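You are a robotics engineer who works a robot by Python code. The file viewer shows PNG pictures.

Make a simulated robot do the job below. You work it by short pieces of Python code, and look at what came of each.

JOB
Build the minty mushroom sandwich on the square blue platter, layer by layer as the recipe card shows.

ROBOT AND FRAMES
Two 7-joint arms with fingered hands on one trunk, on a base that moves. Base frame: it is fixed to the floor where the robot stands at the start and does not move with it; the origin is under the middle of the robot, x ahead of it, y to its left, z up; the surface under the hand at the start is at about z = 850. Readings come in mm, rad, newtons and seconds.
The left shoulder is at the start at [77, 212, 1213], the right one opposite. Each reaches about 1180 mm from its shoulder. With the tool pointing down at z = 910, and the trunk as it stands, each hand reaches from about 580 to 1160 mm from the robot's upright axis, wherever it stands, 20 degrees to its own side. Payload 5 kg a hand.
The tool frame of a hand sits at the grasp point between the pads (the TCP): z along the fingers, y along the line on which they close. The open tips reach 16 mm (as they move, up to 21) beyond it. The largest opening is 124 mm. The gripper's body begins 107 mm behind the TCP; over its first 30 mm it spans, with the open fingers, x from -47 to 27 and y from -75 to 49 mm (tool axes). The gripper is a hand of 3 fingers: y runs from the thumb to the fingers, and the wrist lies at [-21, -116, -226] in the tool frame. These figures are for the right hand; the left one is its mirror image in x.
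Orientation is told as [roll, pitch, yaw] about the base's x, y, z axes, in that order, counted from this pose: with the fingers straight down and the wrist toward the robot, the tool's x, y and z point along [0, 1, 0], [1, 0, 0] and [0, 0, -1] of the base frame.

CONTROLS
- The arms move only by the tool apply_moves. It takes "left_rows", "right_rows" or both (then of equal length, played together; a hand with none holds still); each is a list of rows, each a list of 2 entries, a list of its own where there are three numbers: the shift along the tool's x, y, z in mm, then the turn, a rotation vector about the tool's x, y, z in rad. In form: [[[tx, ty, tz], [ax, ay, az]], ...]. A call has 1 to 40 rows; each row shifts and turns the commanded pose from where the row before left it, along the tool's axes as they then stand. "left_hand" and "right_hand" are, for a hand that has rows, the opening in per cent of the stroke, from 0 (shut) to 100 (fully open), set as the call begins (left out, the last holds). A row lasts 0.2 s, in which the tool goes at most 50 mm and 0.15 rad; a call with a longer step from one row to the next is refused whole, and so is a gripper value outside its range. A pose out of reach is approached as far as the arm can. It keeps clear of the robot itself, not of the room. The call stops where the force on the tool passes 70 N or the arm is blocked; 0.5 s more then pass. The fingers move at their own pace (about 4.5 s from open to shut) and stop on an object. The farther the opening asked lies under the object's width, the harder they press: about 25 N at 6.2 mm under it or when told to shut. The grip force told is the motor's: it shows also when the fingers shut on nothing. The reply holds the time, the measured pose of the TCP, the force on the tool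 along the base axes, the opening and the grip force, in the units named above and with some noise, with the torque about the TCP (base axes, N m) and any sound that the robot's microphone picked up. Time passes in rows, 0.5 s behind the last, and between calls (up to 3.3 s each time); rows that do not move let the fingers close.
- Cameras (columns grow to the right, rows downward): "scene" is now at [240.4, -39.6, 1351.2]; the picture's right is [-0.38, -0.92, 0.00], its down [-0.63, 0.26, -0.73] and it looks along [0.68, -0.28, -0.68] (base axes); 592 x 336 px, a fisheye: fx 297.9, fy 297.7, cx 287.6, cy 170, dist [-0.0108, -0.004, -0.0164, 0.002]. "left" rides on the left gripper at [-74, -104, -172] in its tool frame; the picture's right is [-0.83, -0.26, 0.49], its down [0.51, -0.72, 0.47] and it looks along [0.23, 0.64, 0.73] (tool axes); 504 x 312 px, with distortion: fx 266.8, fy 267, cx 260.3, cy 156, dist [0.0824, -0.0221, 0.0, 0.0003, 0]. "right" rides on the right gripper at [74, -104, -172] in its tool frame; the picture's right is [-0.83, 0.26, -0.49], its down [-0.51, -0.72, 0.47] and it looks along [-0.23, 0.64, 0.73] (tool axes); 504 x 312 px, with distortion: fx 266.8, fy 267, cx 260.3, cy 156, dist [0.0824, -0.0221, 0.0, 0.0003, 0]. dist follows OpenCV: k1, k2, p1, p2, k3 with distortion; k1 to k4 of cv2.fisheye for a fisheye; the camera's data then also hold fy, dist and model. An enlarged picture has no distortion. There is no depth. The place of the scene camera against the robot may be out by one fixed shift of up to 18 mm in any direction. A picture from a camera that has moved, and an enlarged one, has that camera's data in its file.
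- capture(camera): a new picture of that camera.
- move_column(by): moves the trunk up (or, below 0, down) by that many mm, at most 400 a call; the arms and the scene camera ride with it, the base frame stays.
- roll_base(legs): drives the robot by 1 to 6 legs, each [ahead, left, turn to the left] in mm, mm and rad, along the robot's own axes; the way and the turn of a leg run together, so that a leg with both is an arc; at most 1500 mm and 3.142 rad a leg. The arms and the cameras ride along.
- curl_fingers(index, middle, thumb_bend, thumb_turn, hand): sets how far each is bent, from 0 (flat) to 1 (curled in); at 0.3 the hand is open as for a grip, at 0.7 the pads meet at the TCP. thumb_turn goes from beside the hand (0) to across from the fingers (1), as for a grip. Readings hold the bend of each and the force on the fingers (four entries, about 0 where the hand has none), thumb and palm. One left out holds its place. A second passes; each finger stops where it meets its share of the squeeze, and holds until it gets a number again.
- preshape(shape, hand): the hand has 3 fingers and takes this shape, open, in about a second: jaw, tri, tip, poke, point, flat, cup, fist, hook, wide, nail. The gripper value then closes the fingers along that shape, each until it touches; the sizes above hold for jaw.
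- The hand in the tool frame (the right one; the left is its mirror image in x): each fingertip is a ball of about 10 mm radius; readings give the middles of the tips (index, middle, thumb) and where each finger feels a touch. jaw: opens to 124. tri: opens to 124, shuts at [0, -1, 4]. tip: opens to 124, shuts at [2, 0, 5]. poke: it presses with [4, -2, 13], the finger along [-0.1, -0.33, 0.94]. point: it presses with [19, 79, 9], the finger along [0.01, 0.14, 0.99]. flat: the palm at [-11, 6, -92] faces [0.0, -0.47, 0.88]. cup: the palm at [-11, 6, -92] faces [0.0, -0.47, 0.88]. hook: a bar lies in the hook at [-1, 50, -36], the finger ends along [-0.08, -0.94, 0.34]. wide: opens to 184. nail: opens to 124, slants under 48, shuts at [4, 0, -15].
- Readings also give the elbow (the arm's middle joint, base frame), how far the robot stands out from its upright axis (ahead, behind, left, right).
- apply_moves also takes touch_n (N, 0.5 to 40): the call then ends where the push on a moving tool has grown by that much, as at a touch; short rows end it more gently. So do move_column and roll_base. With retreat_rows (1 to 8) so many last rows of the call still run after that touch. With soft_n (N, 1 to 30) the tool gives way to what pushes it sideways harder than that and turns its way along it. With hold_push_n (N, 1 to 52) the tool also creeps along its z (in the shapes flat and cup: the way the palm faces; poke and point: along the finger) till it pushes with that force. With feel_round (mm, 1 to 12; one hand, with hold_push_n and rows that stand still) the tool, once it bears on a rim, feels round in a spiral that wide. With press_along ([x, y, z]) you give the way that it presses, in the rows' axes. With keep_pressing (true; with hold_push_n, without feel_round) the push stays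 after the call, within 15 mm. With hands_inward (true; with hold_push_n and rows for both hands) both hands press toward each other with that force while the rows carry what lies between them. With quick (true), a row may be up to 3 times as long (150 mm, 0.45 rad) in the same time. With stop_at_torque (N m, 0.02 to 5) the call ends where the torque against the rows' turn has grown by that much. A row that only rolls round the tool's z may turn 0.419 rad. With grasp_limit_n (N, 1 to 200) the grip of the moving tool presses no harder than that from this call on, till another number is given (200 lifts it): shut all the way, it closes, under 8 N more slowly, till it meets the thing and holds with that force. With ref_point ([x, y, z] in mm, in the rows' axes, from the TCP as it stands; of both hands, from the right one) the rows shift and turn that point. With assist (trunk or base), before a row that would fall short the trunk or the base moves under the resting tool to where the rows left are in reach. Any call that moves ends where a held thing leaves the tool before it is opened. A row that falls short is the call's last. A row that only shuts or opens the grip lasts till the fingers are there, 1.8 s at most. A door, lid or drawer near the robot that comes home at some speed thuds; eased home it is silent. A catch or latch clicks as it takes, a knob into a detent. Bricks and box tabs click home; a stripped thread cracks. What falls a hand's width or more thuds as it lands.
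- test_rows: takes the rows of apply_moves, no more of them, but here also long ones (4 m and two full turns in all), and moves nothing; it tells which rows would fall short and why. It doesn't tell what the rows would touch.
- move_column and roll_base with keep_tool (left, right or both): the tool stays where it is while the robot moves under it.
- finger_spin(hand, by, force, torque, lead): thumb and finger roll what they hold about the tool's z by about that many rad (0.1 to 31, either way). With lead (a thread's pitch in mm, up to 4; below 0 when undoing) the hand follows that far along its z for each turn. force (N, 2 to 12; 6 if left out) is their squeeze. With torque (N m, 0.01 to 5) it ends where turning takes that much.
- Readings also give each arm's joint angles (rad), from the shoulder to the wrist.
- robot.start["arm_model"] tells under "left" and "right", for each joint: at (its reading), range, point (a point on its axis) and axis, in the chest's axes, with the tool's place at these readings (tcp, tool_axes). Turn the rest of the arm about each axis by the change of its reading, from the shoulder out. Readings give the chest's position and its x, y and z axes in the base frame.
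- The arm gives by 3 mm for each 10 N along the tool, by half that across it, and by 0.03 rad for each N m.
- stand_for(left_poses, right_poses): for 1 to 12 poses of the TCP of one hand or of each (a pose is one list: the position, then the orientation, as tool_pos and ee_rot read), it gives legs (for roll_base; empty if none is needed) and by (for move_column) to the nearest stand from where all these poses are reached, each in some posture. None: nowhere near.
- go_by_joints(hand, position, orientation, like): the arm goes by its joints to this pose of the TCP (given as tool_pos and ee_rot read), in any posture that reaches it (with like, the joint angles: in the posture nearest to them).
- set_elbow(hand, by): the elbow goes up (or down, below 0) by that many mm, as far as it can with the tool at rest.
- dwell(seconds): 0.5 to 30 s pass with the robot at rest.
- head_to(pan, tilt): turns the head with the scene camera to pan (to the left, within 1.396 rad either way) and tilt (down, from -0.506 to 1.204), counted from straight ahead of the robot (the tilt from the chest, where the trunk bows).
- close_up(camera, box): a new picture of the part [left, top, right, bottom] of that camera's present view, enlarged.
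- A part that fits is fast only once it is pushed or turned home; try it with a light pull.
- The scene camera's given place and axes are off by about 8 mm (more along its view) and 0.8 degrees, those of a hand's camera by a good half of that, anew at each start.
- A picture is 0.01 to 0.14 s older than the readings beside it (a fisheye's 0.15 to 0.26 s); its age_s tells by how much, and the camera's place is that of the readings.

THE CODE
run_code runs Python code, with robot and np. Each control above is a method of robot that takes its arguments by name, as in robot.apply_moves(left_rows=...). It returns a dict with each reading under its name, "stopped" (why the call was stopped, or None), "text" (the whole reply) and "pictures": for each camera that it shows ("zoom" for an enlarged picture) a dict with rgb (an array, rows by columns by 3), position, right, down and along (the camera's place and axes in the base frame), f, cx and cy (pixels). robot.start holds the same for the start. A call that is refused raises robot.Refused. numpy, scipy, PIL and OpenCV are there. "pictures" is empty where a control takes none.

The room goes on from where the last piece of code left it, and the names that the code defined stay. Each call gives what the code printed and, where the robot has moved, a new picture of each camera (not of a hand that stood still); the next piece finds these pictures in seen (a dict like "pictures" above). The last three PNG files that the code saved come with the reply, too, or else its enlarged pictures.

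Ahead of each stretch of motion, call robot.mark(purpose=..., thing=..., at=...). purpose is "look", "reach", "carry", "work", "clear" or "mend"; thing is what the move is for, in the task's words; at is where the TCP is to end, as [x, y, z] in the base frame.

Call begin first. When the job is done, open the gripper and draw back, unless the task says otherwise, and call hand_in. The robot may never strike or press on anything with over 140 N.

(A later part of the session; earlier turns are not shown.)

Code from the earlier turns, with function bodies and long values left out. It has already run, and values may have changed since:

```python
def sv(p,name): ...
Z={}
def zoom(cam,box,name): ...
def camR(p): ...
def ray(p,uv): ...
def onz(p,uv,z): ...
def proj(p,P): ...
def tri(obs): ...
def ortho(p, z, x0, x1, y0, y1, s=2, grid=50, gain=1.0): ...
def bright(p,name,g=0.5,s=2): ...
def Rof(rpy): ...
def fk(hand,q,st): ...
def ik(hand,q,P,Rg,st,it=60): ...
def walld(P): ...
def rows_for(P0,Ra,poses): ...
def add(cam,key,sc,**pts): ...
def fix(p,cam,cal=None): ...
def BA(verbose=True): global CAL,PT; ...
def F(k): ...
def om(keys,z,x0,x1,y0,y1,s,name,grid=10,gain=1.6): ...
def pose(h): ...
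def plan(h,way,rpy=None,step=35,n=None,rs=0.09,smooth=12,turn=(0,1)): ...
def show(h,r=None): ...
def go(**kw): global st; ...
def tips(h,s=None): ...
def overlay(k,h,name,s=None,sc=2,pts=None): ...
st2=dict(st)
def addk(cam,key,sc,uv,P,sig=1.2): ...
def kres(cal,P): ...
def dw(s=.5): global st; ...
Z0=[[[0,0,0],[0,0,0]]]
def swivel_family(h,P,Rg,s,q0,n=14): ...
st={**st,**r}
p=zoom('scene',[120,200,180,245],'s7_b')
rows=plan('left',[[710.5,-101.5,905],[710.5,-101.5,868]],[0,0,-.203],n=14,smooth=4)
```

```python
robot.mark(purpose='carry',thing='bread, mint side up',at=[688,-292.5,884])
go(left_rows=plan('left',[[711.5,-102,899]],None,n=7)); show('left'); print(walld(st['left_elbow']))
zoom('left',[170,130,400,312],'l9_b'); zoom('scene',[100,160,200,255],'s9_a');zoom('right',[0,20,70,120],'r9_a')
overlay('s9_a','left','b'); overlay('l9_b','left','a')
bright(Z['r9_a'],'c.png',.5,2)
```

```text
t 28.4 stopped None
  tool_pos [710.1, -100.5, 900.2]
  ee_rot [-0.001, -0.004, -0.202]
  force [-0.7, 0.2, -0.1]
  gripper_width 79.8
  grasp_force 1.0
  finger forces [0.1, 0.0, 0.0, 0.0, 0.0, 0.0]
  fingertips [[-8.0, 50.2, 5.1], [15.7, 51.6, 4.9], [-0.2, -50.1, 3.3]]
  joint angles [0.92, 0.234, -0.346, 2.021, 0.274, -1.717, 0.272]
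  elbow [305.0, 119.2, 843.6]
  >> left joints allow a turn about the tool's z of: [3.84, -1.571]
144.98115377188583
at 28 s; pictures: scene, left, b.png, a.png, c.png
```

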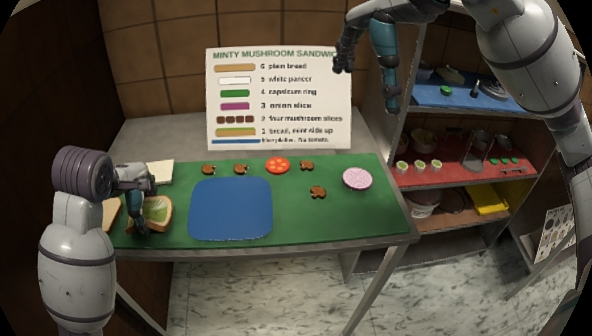

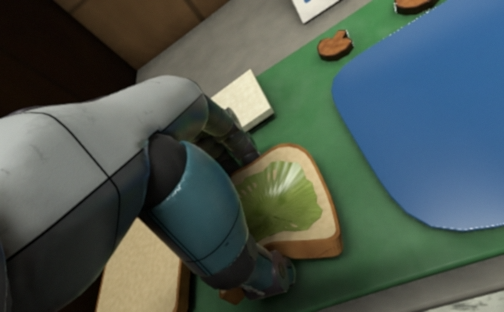

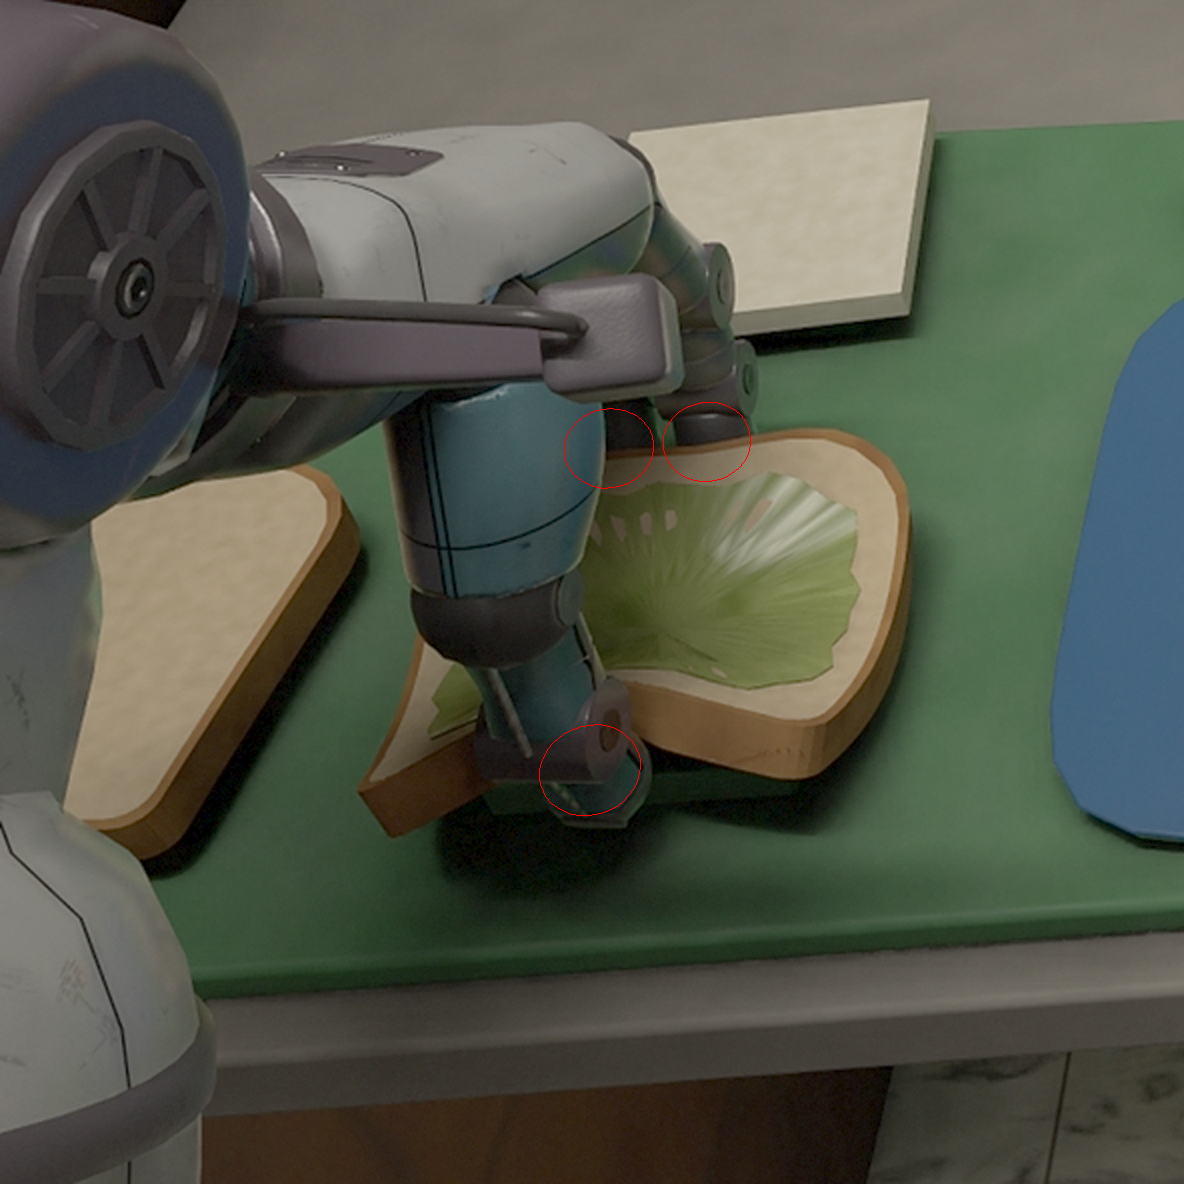

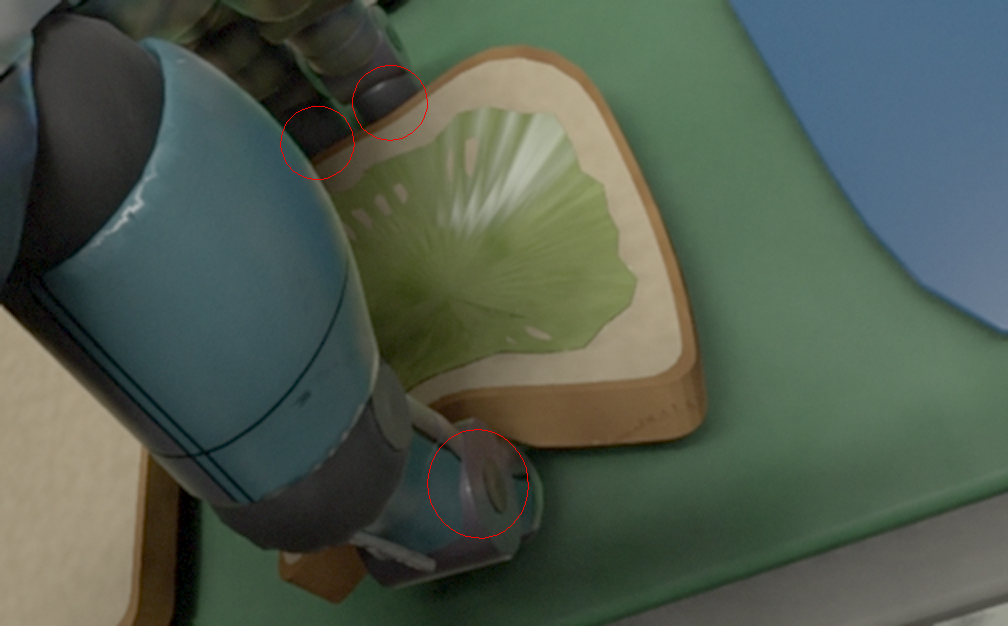

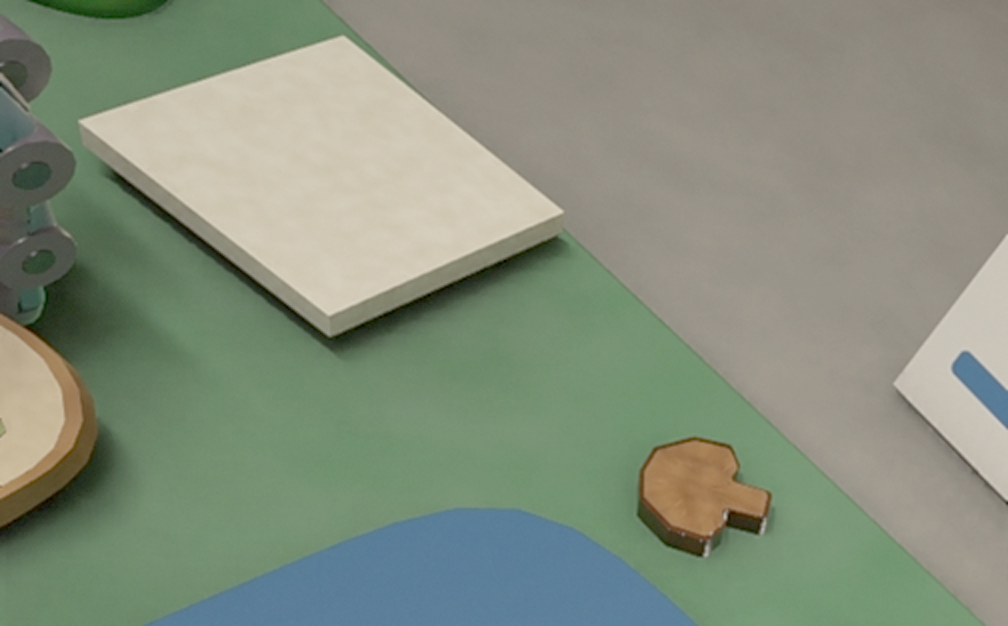

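```python
go(left_rows=plan('left',[[710.5,-101.5,918]],None,n=5)); show('left'); print(walld(st['left_elbow']))
zoom('left',[170,130,400,312],'l9_b'); zoom('scene',[100,160,200,255],'s9_a');zoom('right',[0,20,70,120],'r9_a')
overlay('s9_a','left','b'); overlay('l9_b','left','a')
bright(Z['r9_a'],'c.png',.5,2)
```

```text
t 29.7 stopped stopped in row 5 (left hand): the held thing left the tool; the commanded pose is now the measured one
  tool_pos [712.6, -103.1, 917.0]
  ee_rot [-0.001, -0.004, -0.202]
  force [0.1, 0.3, -0.3]
  gripper_width 80.1
  grasp_force 0.0
  finger forces [0.1, 0.0, 0.0, 0.0, 0.0, 0.0]
  fingertips [[-8.0, 50.2, 5.1], [15.6, 49.8, 4.9], [-0.1, -50.9, 3.0]]
  joint angles [0.948, 0.227, -0.344, 2.026, 0.281, -1.751, 0.274]
  elbow [318.4, 112.8, 847.4]
  >> left joints allow a turn about the tool's z of: [3.84, -1.396]
  >> stopped in row 5 (left hand): the held thing left the tool; the commanded pose is now the measured one
147.43828918512355
at 30 s; pictures: scene, left, b.png, a.png, c.png
```

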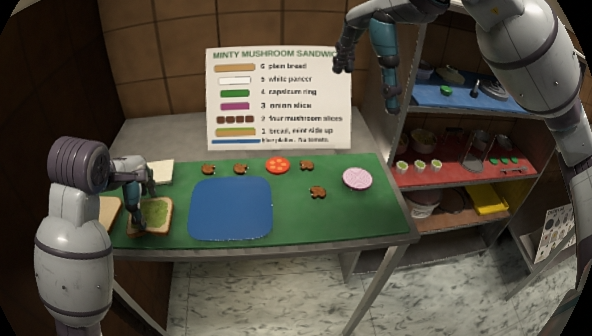

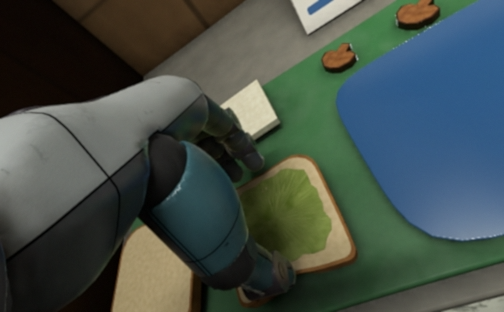

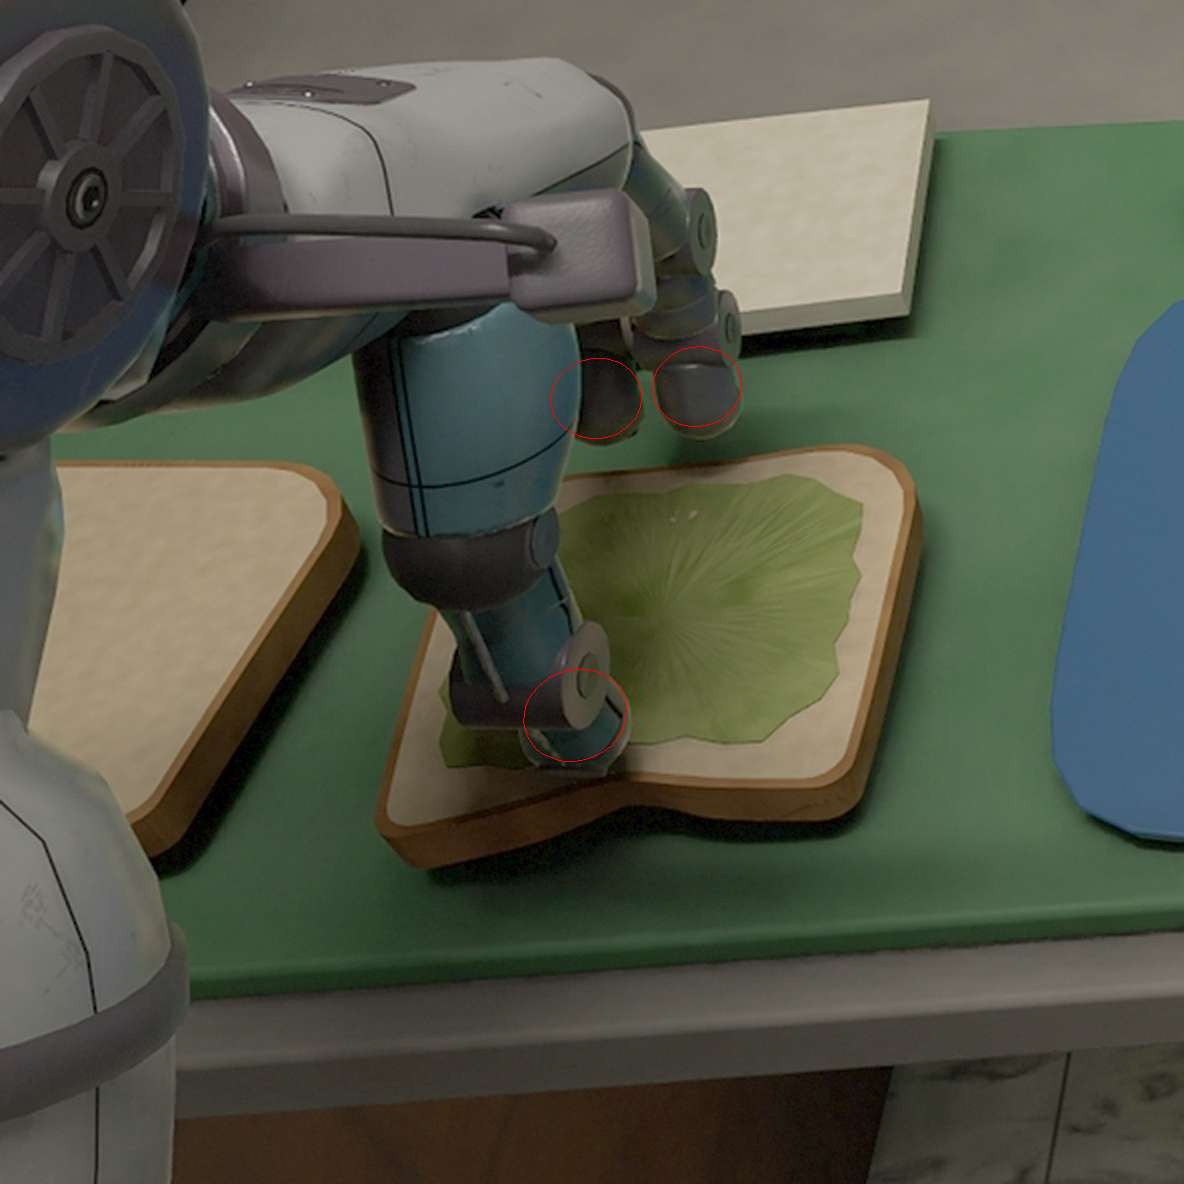

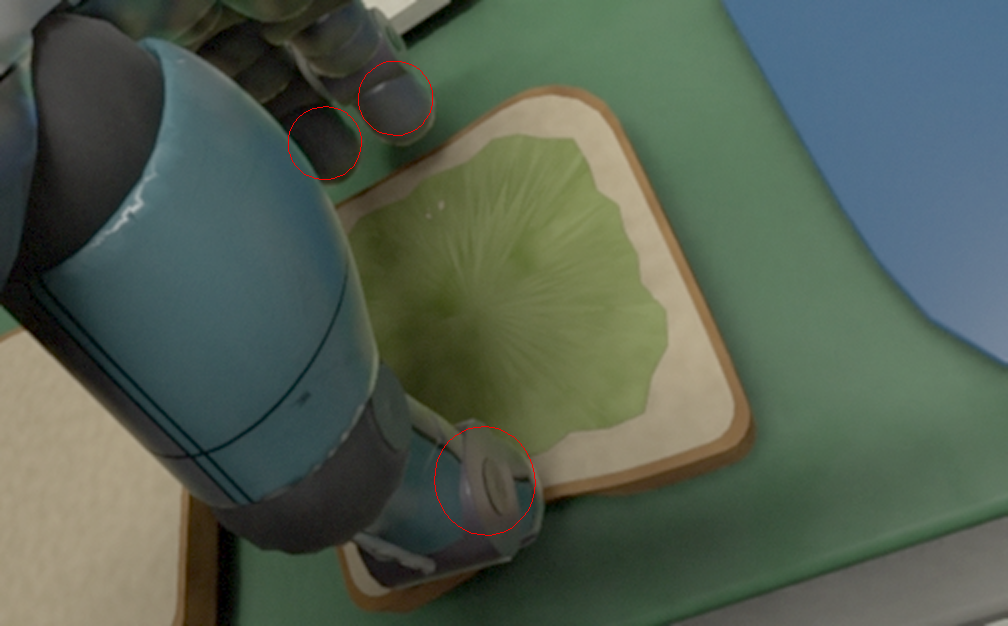

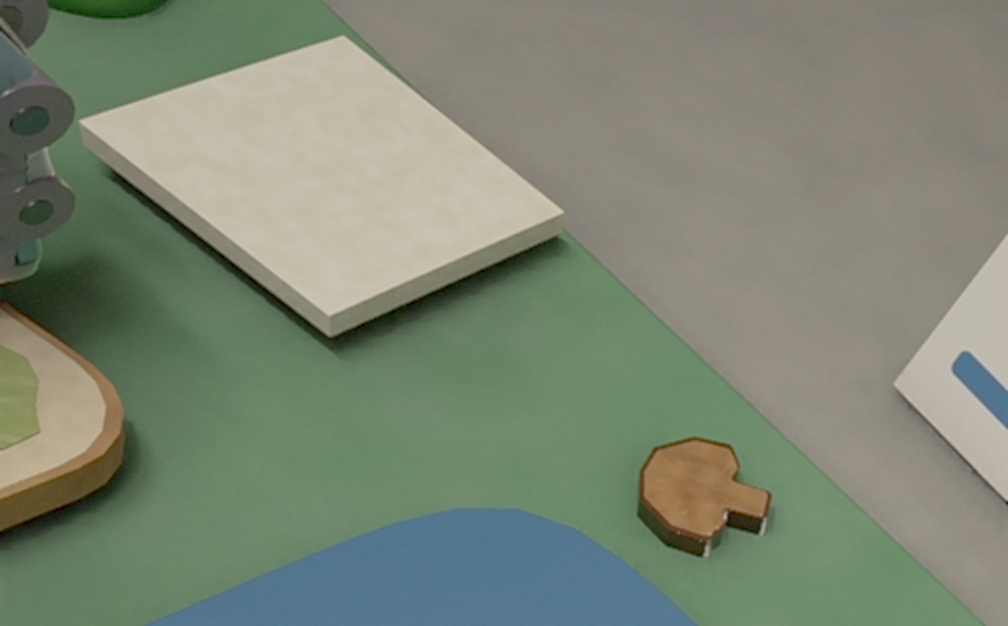

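```python
def ontool(k,uv,sc,s,h,xt):
    o,d=ray(F(k),(np.array(uv)+.5)/sc-.5); P=np.array(s[h+'_tool_pos']);R=Rof(s[h+'_ee_rot']); o=R.T@(o-P);d=R.T@d
    return (o+d*(xt-o[0])/d[0]).round(1)
def tritool(obs,s,h):
    X,e=tri([(F(k),(np.array(uv)+.5)/2-.5) for k,uv in obs]); return (Rof(s[h+'_ee_rot']).T@(X-s[h+'_tool_pos'])).round(1),e
print('80: thumb IP',tritool([('s9_a',(587,676)),('l9_b',(497,485))],st,'left'))
print('80: thumb MP',tritool([('s9_a',(545,537)),('l9_b',(393,410))],st,'left'))
print('80: idx DIP',tritool([('s9_a',(731,326)),('r9_a',(37,210))],st,'left'))
print('80: idx PIP',tritool([('s9_a',(706,229)),('r9_a',(30,120))],st,'left'))
print('124: thumb IP',tritool([('s2_a',(569,748)),('l2_b',(462,524))],st2,'left'))
print('124: thumb MP',tritool([('s2_a',(546,575)),('l2_b',(352,378))],st2,'left'))
for uv in [(726,382),(691,320)]: print(ontool('s2_a',uv,2,st2,'left',-21))
bright(zoom('scene',[320,0,420,120],'sx'),'a.png',.5,1.6)
bright(zoom('right',[0,0,40,140],'rx'),'b.png',.5,2)
zoom('left',[170,130,400,312],'l10_b'); zoom('scene',[100,160,200,255],'s10_a')
om(['s10_a','l10_b'],886,640,800,-180,-20,4,'c')
```

```text
80: thumb IP (array([-12.4, -61.2, -22. ]), [0.3, 0.3])
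80: thumb MP (array([-18.8, -61.1, -66.5]), [0.3, 0.3])
80: idx DIP (array([-20.8,  52.6, -12. ]), [0.1, 0.1])
80: idx PIP (array([-24.3,  53. , -43.8]), [0.3, 0.3])
124: thumb IP (array([-14.9, -67. , -24.8]), [0.1, 0.1])
124: thumb MP (array([-22.4, -56.1, -66.8]), [0.1, 0.1])
[-21.   63.7 -13.9]
[-21.   59.2 -39.1]
at 30 s; pictures: l10_b.png, s10_a.png, c.png
```

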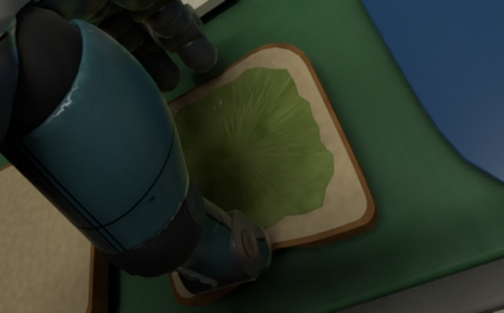

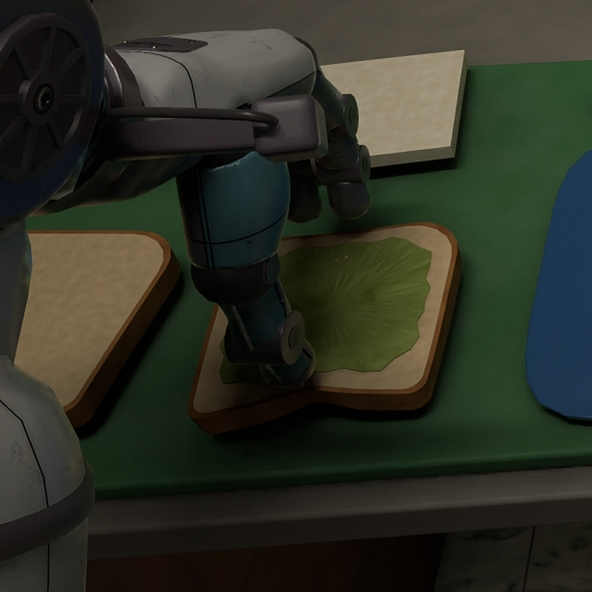

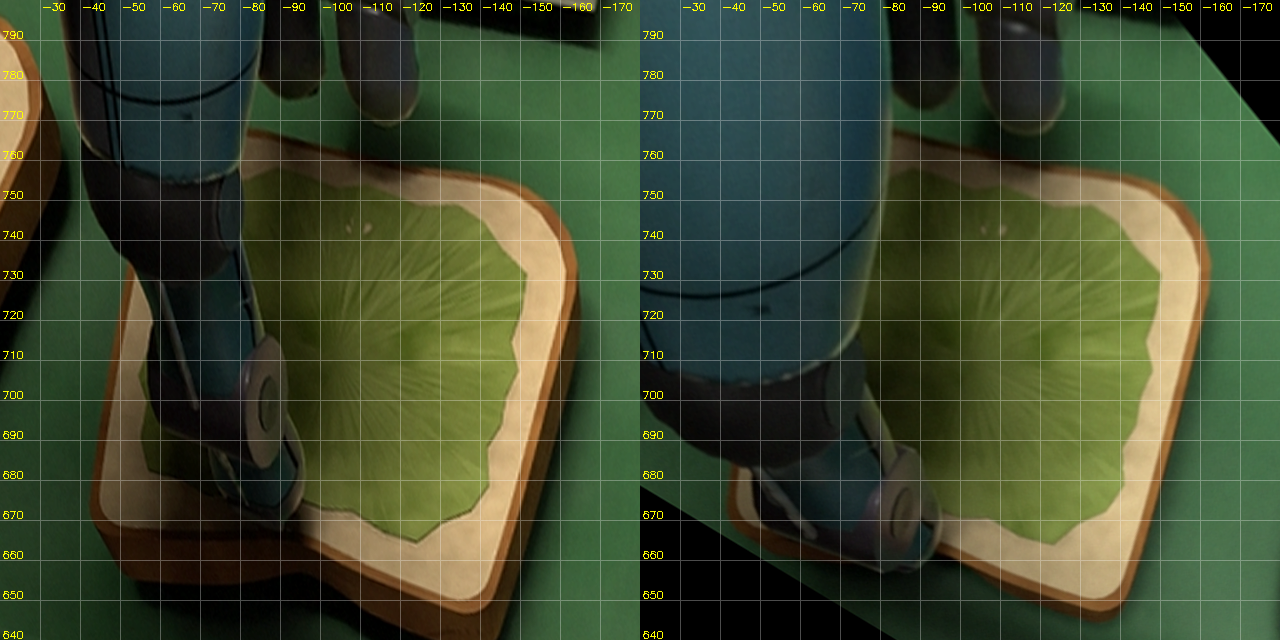

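```python
robot.mark(purpose='mend',thing='bread, mint side up (grip anew, deeper cradle)',at=[711,-103,878])
go(left_rows=plan('left',[[711,-103,902],[711,-103,878]],[0,0,-.203],n=11,smooth=4),left_hand=94,grasp_limit_n=20); show('left')
print(walld(st['left_elbow']))
if abs(st['left_tool_pos'][2]-878)<1.6 and st['left_gripper_width']>110:
    go(left_rows=Z0,left_hand=68,grasp_limit_n=3); show('left')
    go(left_rows=plan('left',[[711,-103,891]],None,n=5),left_hand=61); show('left')
def look3():
    zoom('left',[170,130,400,312],'l9_b'); zoom('scene',[100,160,200,255],'s9_a');zoom('right',[0,30,20,150],'r9_a')
    overlay('s9_a','left','b'); overlay('l9_b','left','a'); bright(Z['r9_a'],'c.png',.5,2)
look3()
```

```text
t 32.9 stopped None
  tool_pos [709.4, -102.1, 877.8]
  ee_rot [-0.001, -0.002, -0.202]
  force [-0.5, 0.0, -0.7]
  gripper_width 117.0
  grasp_force 0.2
  finger forces [0.0, 0.4, 0.0, 0.1, 0.0, 0.0]
  fingertips [[-8.6, 68.1, 5.0], [15.1, 66.8, 4.9], [-0.5, -68.8, 3.8]]
  joint angles [0.89, 0.237, -0.353, 2.009, 0.262, -1.676, 0.271]
  elbow [291.2, 115.9, 839.7]
  >> left_touch: [-, [10.5, 70.1, 15.7], -]
  >> left joints allow a turn about the tool's z of: [3.84, -1.571]
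151.95829305057558
t 34.2 stopped None
  tool_pos [709.3, -102.0, 877.8]
  ee_rot [0.001, -0.004, -0.202]
  force [-0.7, 1.2, 1.3]
  gripper_width 88.8
  grasp_force 2.4
  finger forces [0.0, 0.8, 0.0, 0.1, 0.0, 0.0]
  fingertips [[-7.4, 52.3, 4.7], [15.4, 53.3, 5.0], [-1.4, -53.5, 3.8]]
  joint angles [0.888, 0.237, -0.353, 2.009, 0.26, -1.674, 0.271]
  elbow [291.2, 115.9, 839.7]
  >> left_mean force: [0.09, 0.0, 0.53]
  >> left_touch: [-, [10.9, 54.6, 16.2], -]
  >> right_mean force: [-0.14, -0.11, 0.03]
  >> left joints allow a turn about the tool's z of: [3.84, -1.571]
t 35.6 stopped None
  tool_pos [712.3, -103.8, 891.7]
  ee_rot [-0.001, -0.002, -0.202]
  force [-0.2, -0.3, 0.0]
  gripper_width 88.1
  grasp_force 2.5
  finger forces [0.1, 0.0, 0.0, 0.0, 0.0, 0.0]
  fingertips [[-7.8, 51.2, 5.4], [15.4, 53.3, 5.0], [0.7, -51.7, 4.7]]
  joint angles [0.913, 0.23, -0.353, 2.009, 0.265, -1.7, 0.272]
  elbow [305.0, 114.0, 840.8]
  >> left joints allow a turn about the tool's z of: [3.84, -1.571]
at 36 s; pictures: scene, left, b.png, a.png, c.png
```

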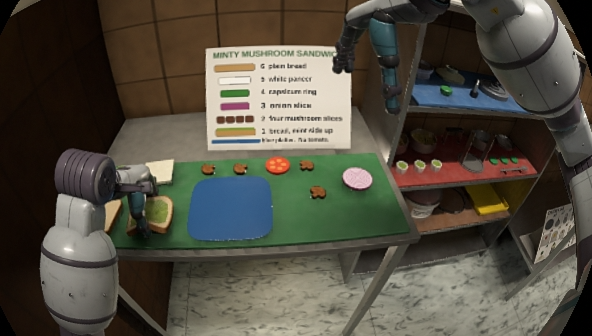

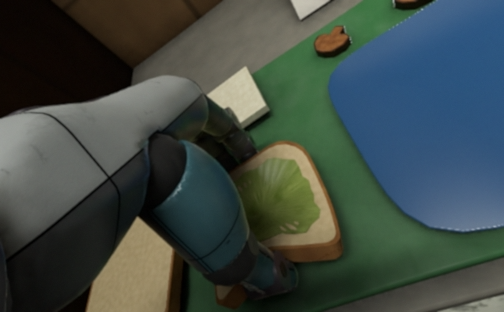

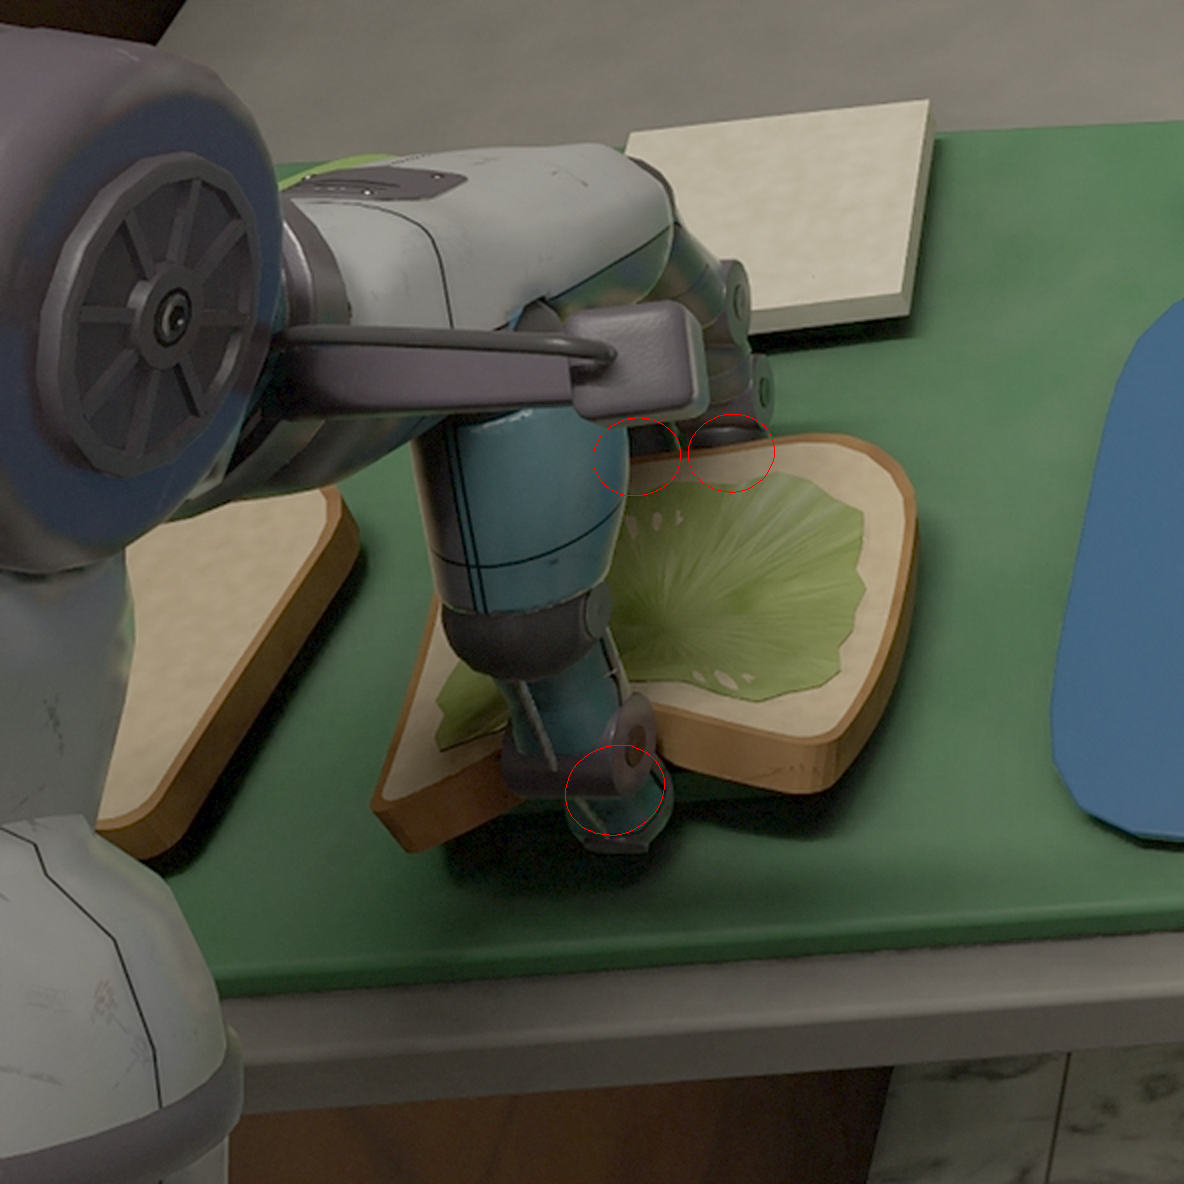

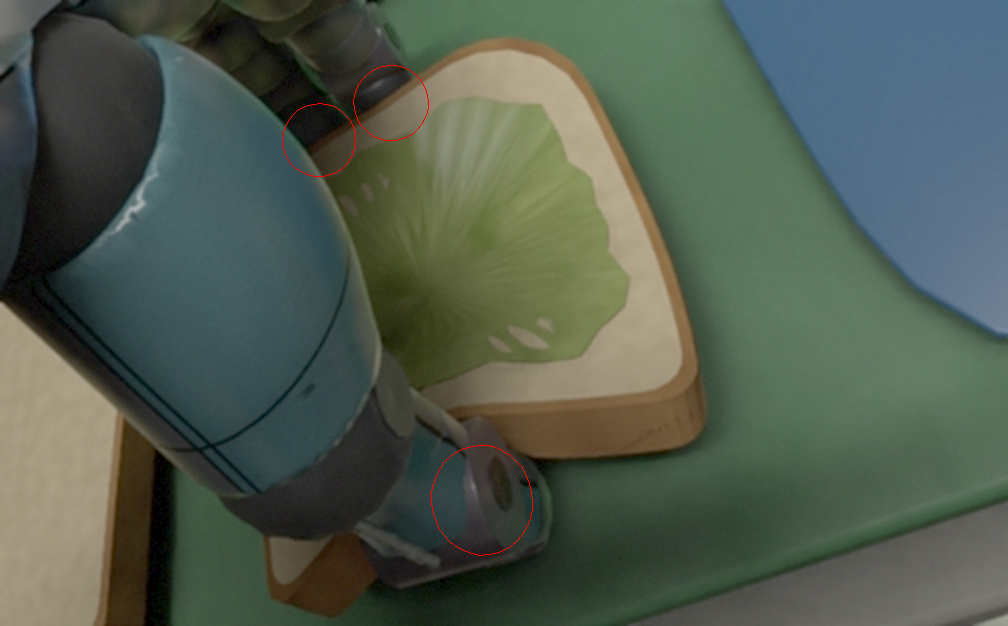

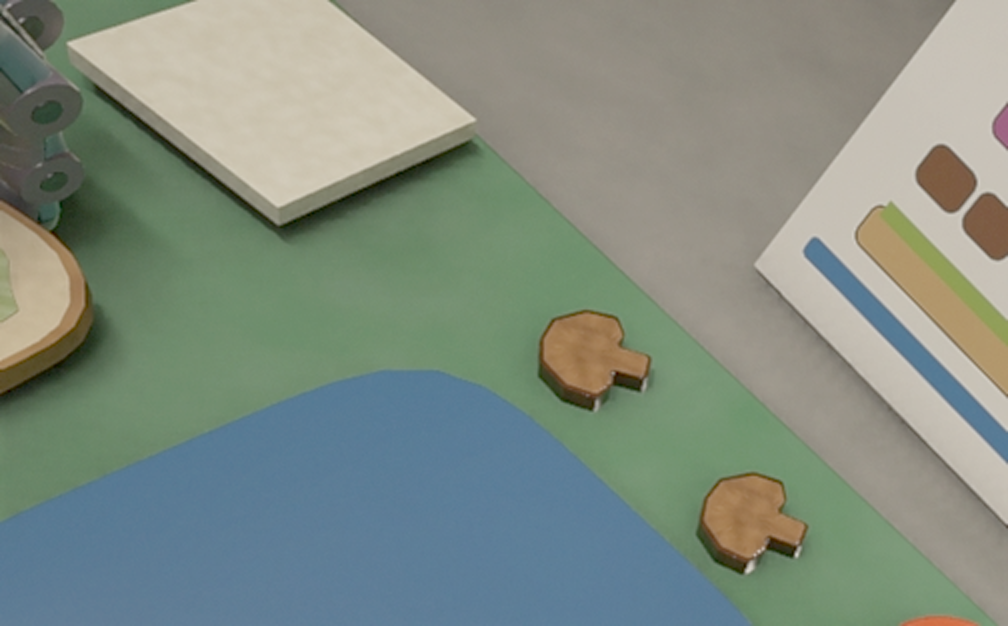

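```python
go(left_rows=Z0,left_hand=45,grasp_limit_n=5); show('left')
look3()
```

```text
t 36.3 stopped None
  tool_pos [712.3, -103.9, 891.6]
  ee_rot [-0.001, -0.002, -0.202]
  force [0.4, 0.5, 0.4]
  gripper_width 83.0
  grasp_force 5.3
  finger forces [0.0, 0.0, 0.1, 0.0, 0.0, 0.0]
  fingertips [[-8.3, 49.2, 5.7], [15.2, 50.7, 5.2], [0.6, -49.9, 3.9]]
  joint angles [0.913, 0.23, -0.353, 2.009, 0.265, -1.7, 0.272]
  elbow [302.5, 114.9, 841.8]
  >> left_mean force: [-0.05, 0.19, -0.32]
  >> right_mean force: [0.36, 0.06, -0.12]
  >> left joints allow a turn about the tool's z of: [3.84, -1.571]
at 36 s; pictures: scene, left, b.png, a.png, c.png
```

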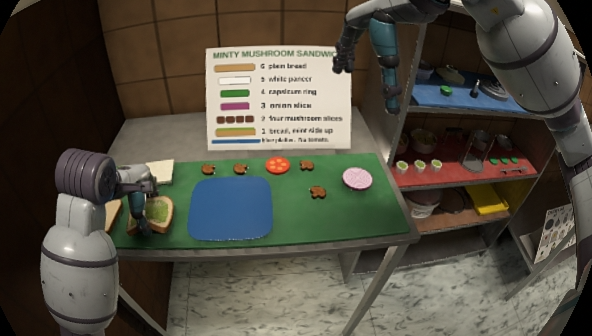

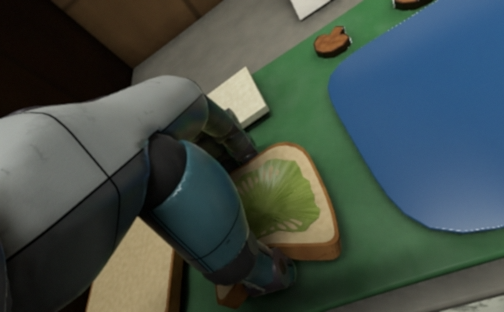

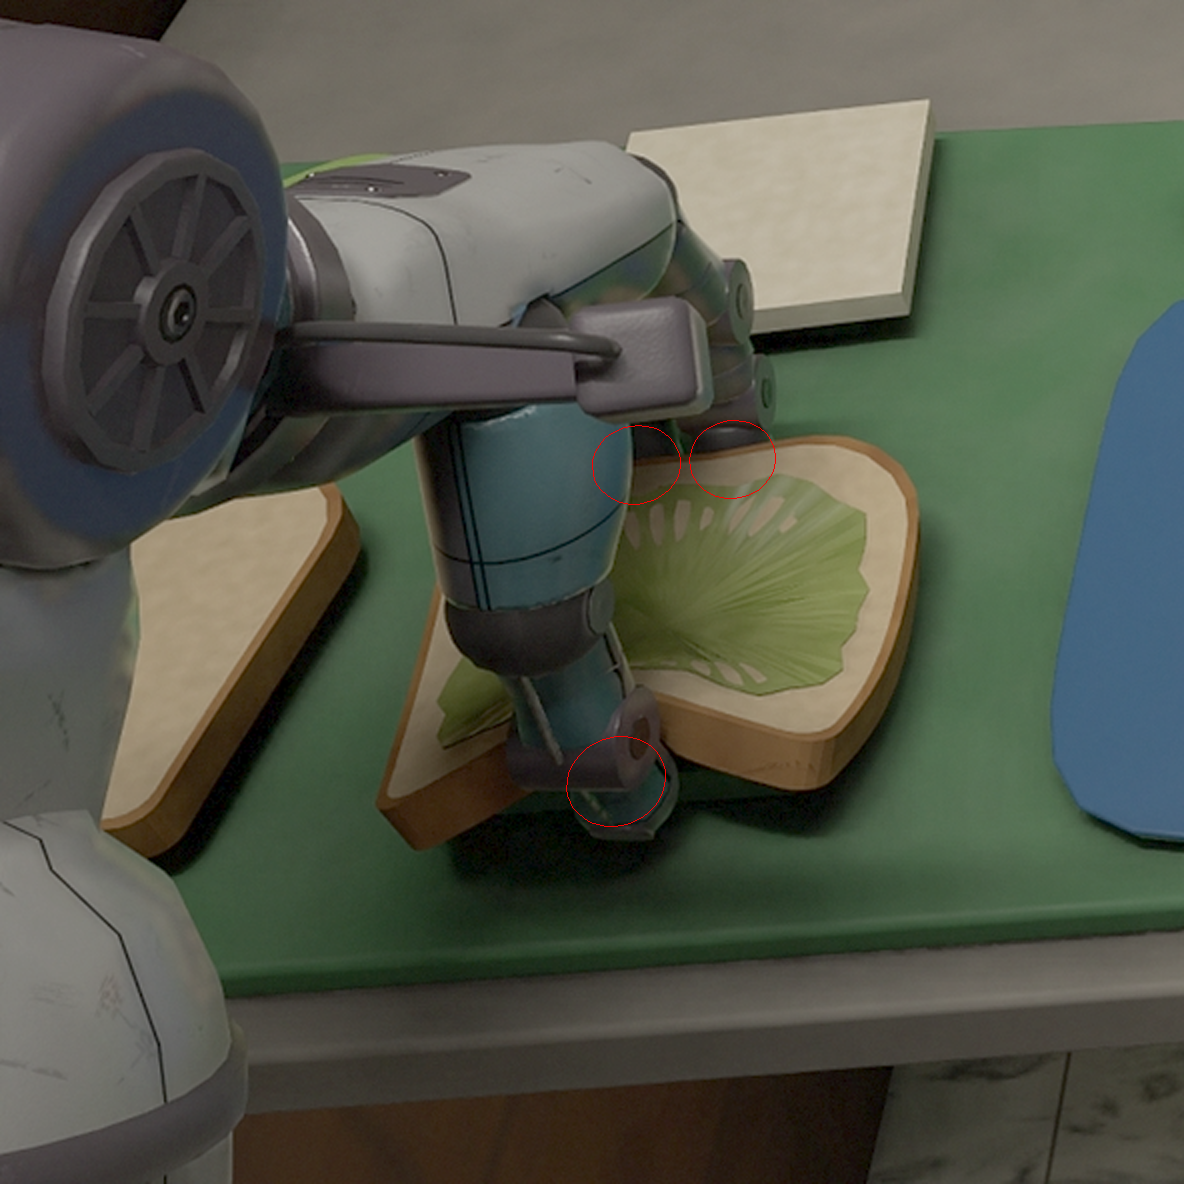

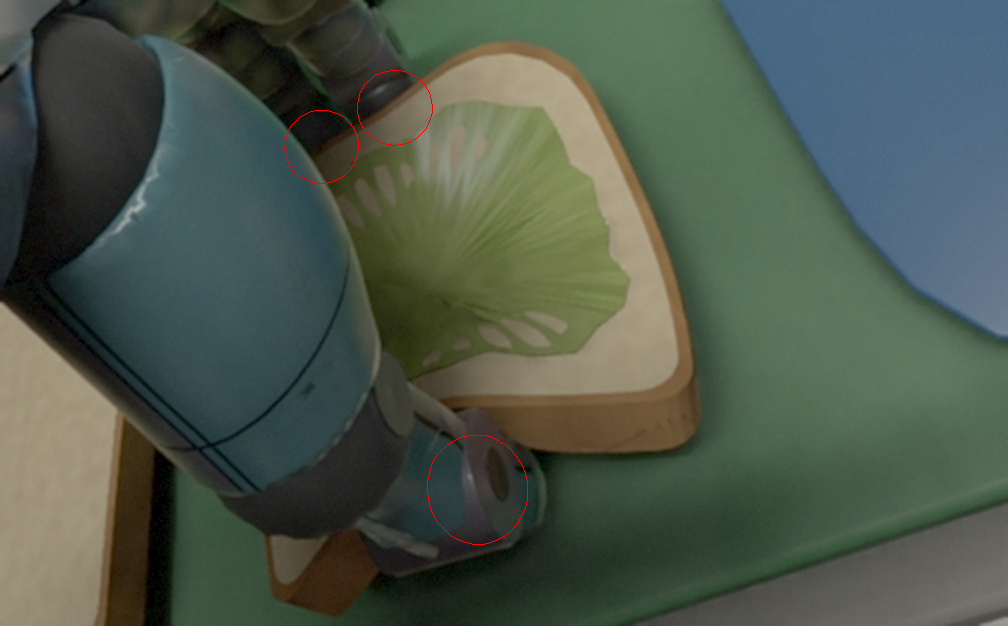

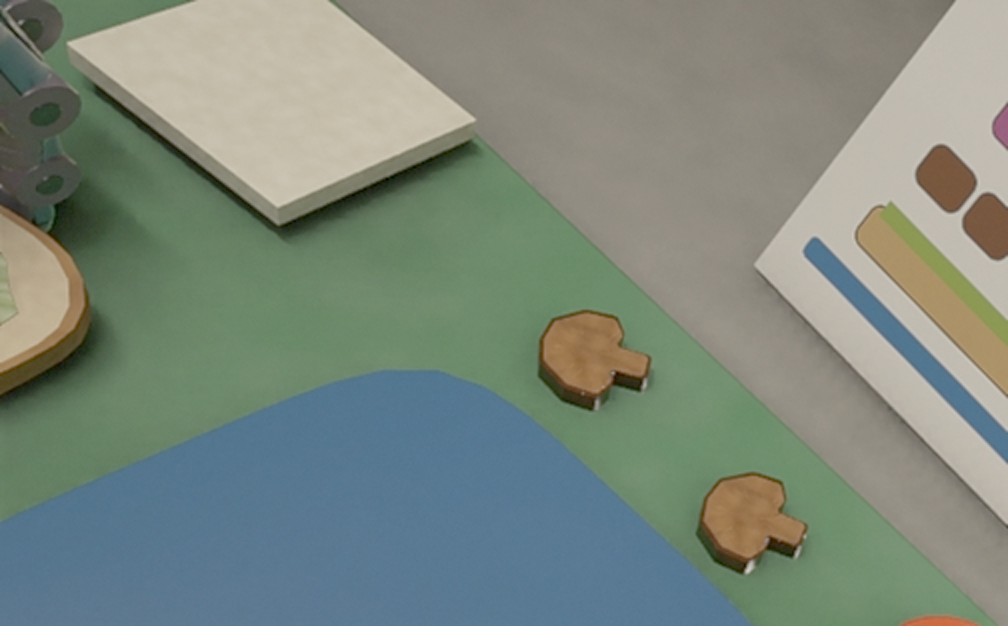

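```python
dw(); show('left'); look3()
```

```text
t 36.8 stopped None
  tool_pos [712.3, -103.9, 891.6]
  ee_rot [-0.001, -0.002, -0.202]
  force [0.3, -0.8, 0.5]
  gripper_width 75.5
  grasp_force 5.3
  finger forces [0.0, 0.1, 0.1, 0.1, 0.0, 0.0]
  fingertips [[-8.2, 45.8, 5.3], [14.6, 48.5, 5.4], [0.2, -45.8, 3.8]]
  joint angles [0.913, 0.23, -0.353, 2.009, 0.265, -1.7, 0.272]
  elbow [302.5, 114.9, 841.8]
  >> left_mean force: [-0.07, -0.08, -0.17]
  >> right_mean force: [0.04, -0.04, 0.24]
at 37 s; pictures: scene, left, b.png, a.png, c.png
```

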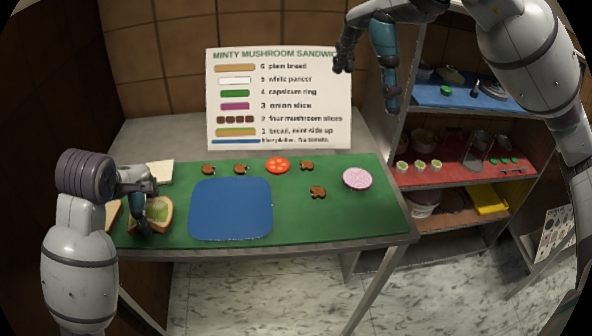

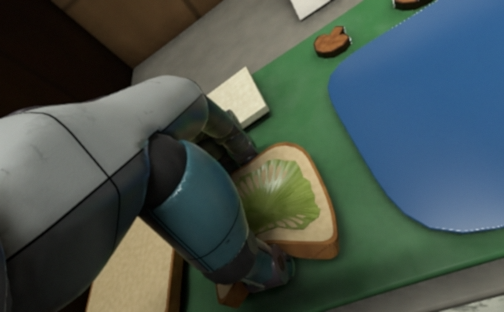

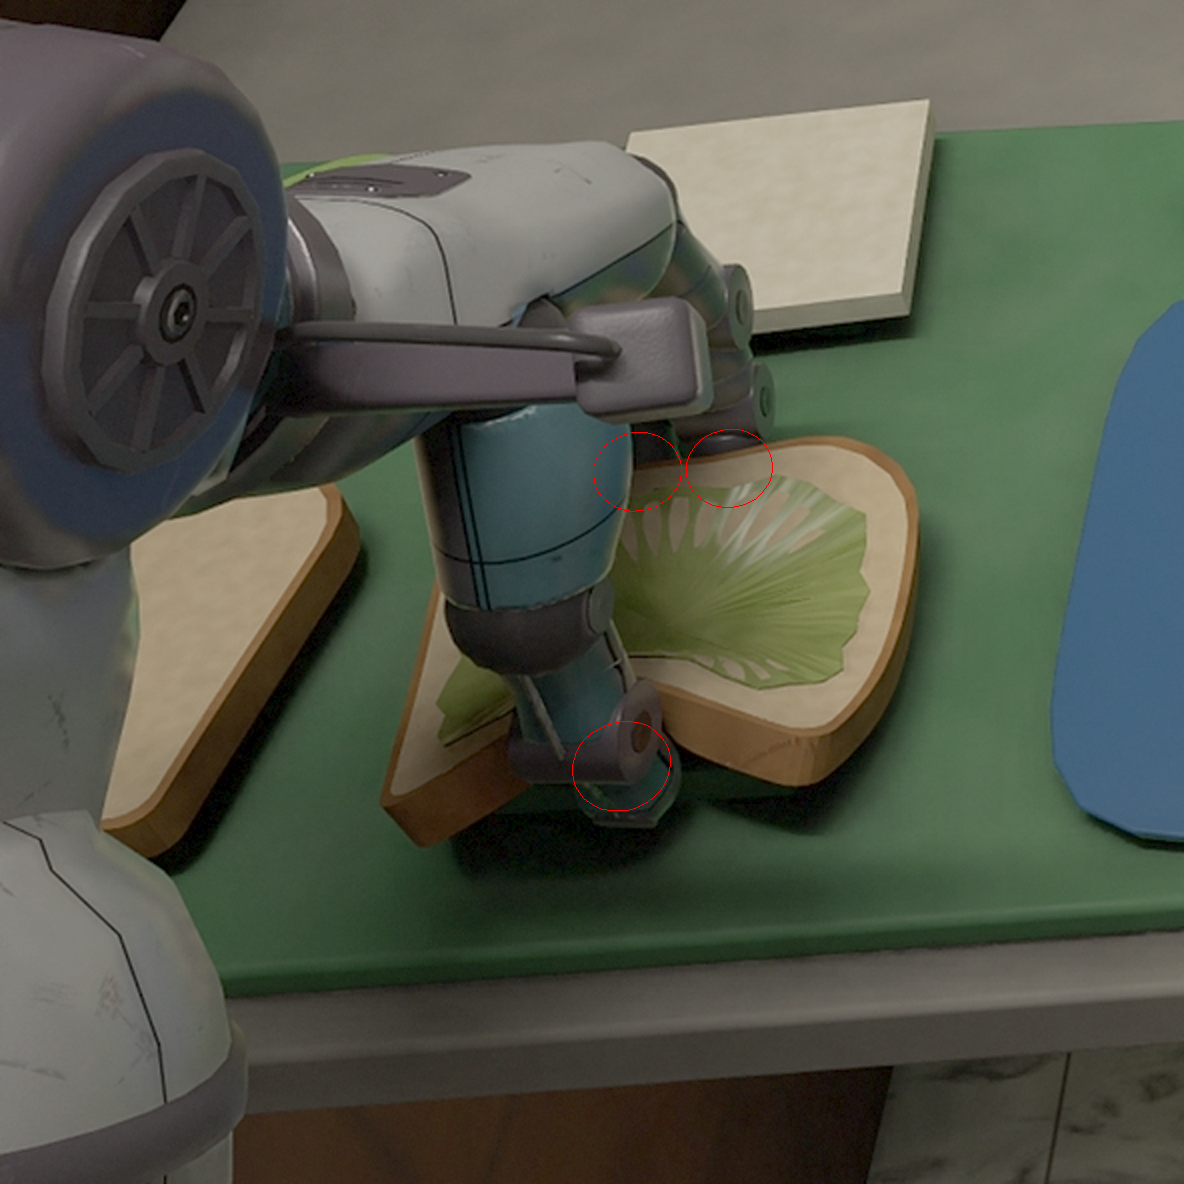

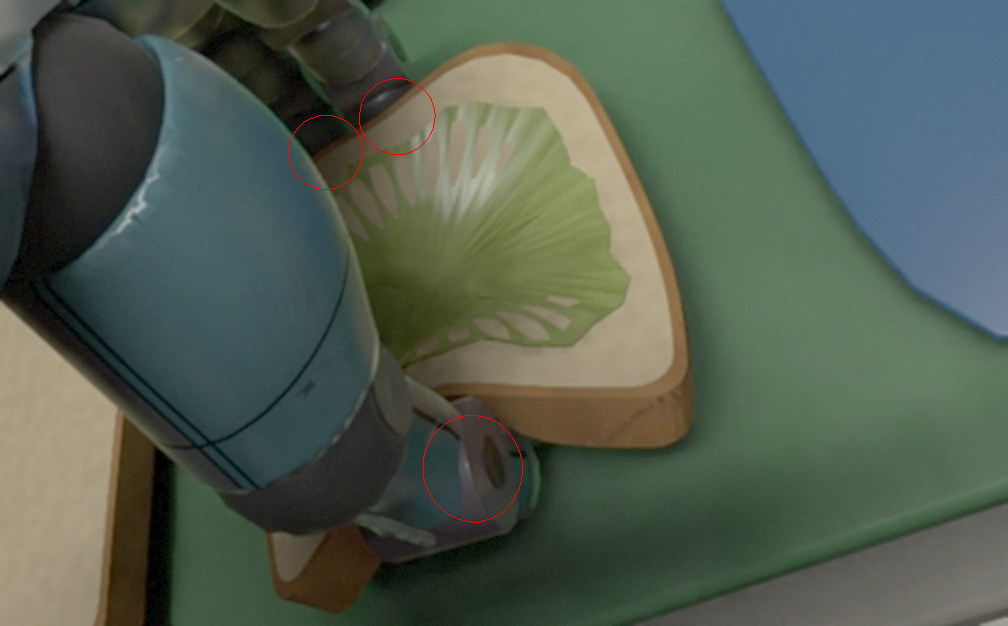

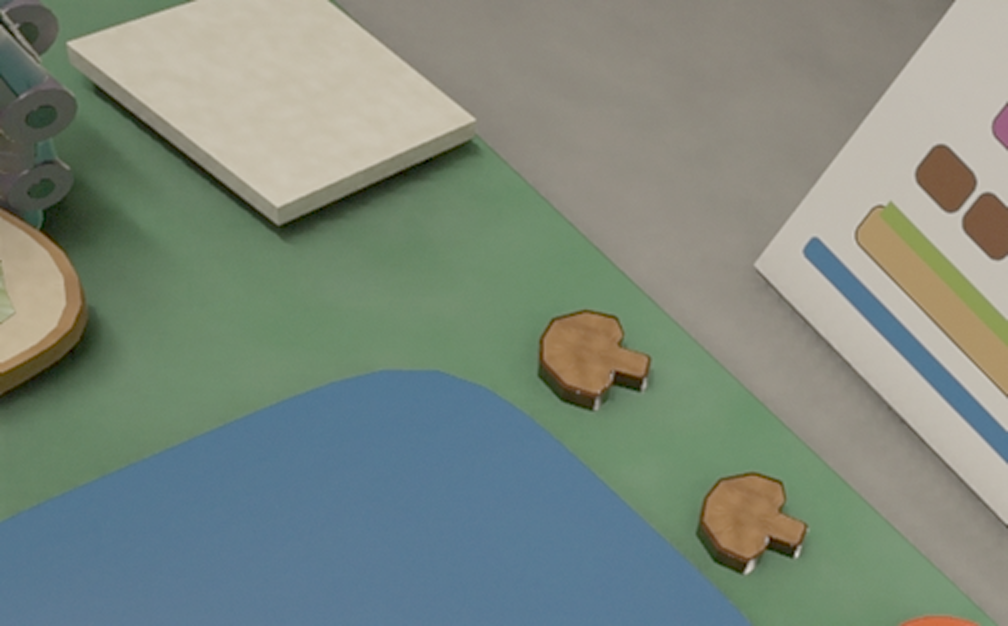

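```python
robot.mark(purpose='carry',thing='bread, mint side up',at=[688,-292.5,890])
def up(h,dz,n,ease=True):
    u=np.linspace(0,1,n+1); e=3*u**2-2*u**3 if ease else u
    R=pose(h)[1]; return [[(R.T@np.array([0,0,d*dz])).tolist(),[0,0,0]] for d in np.diff(e)]
go(left_rows=up('left',12,6),left_hand=40); show('left'); look3()
```

```text
t 38.6 stopped None
  tool_pos [711.6, -104.2, 902.8]
  ee_rot [-0.001, -0.002, -0.202]
  force [0.2, -0.2, -0.2]
  gripper_width 44.3
  grasp_force 1.6
  finger forces [0.0, 0.0, 0.1, 0.0, 0.1, 0.0]
  fingertips [[-7.1, 30.6, 4.8], [15.7, 34.1, 5.2], [-0.7, -30.8, 3.6]]
  joint angles [0.929, 0.229, -0.347, 2.018, 0.272, -1.724, 0.274]
  elbow [311.0, 111.3, 845.7]
  >> left joints allow a turn about the tool's z of: [3.84, -1.396]
at 39 s; pictures: scene, left, b.png, a.png, c.png
```

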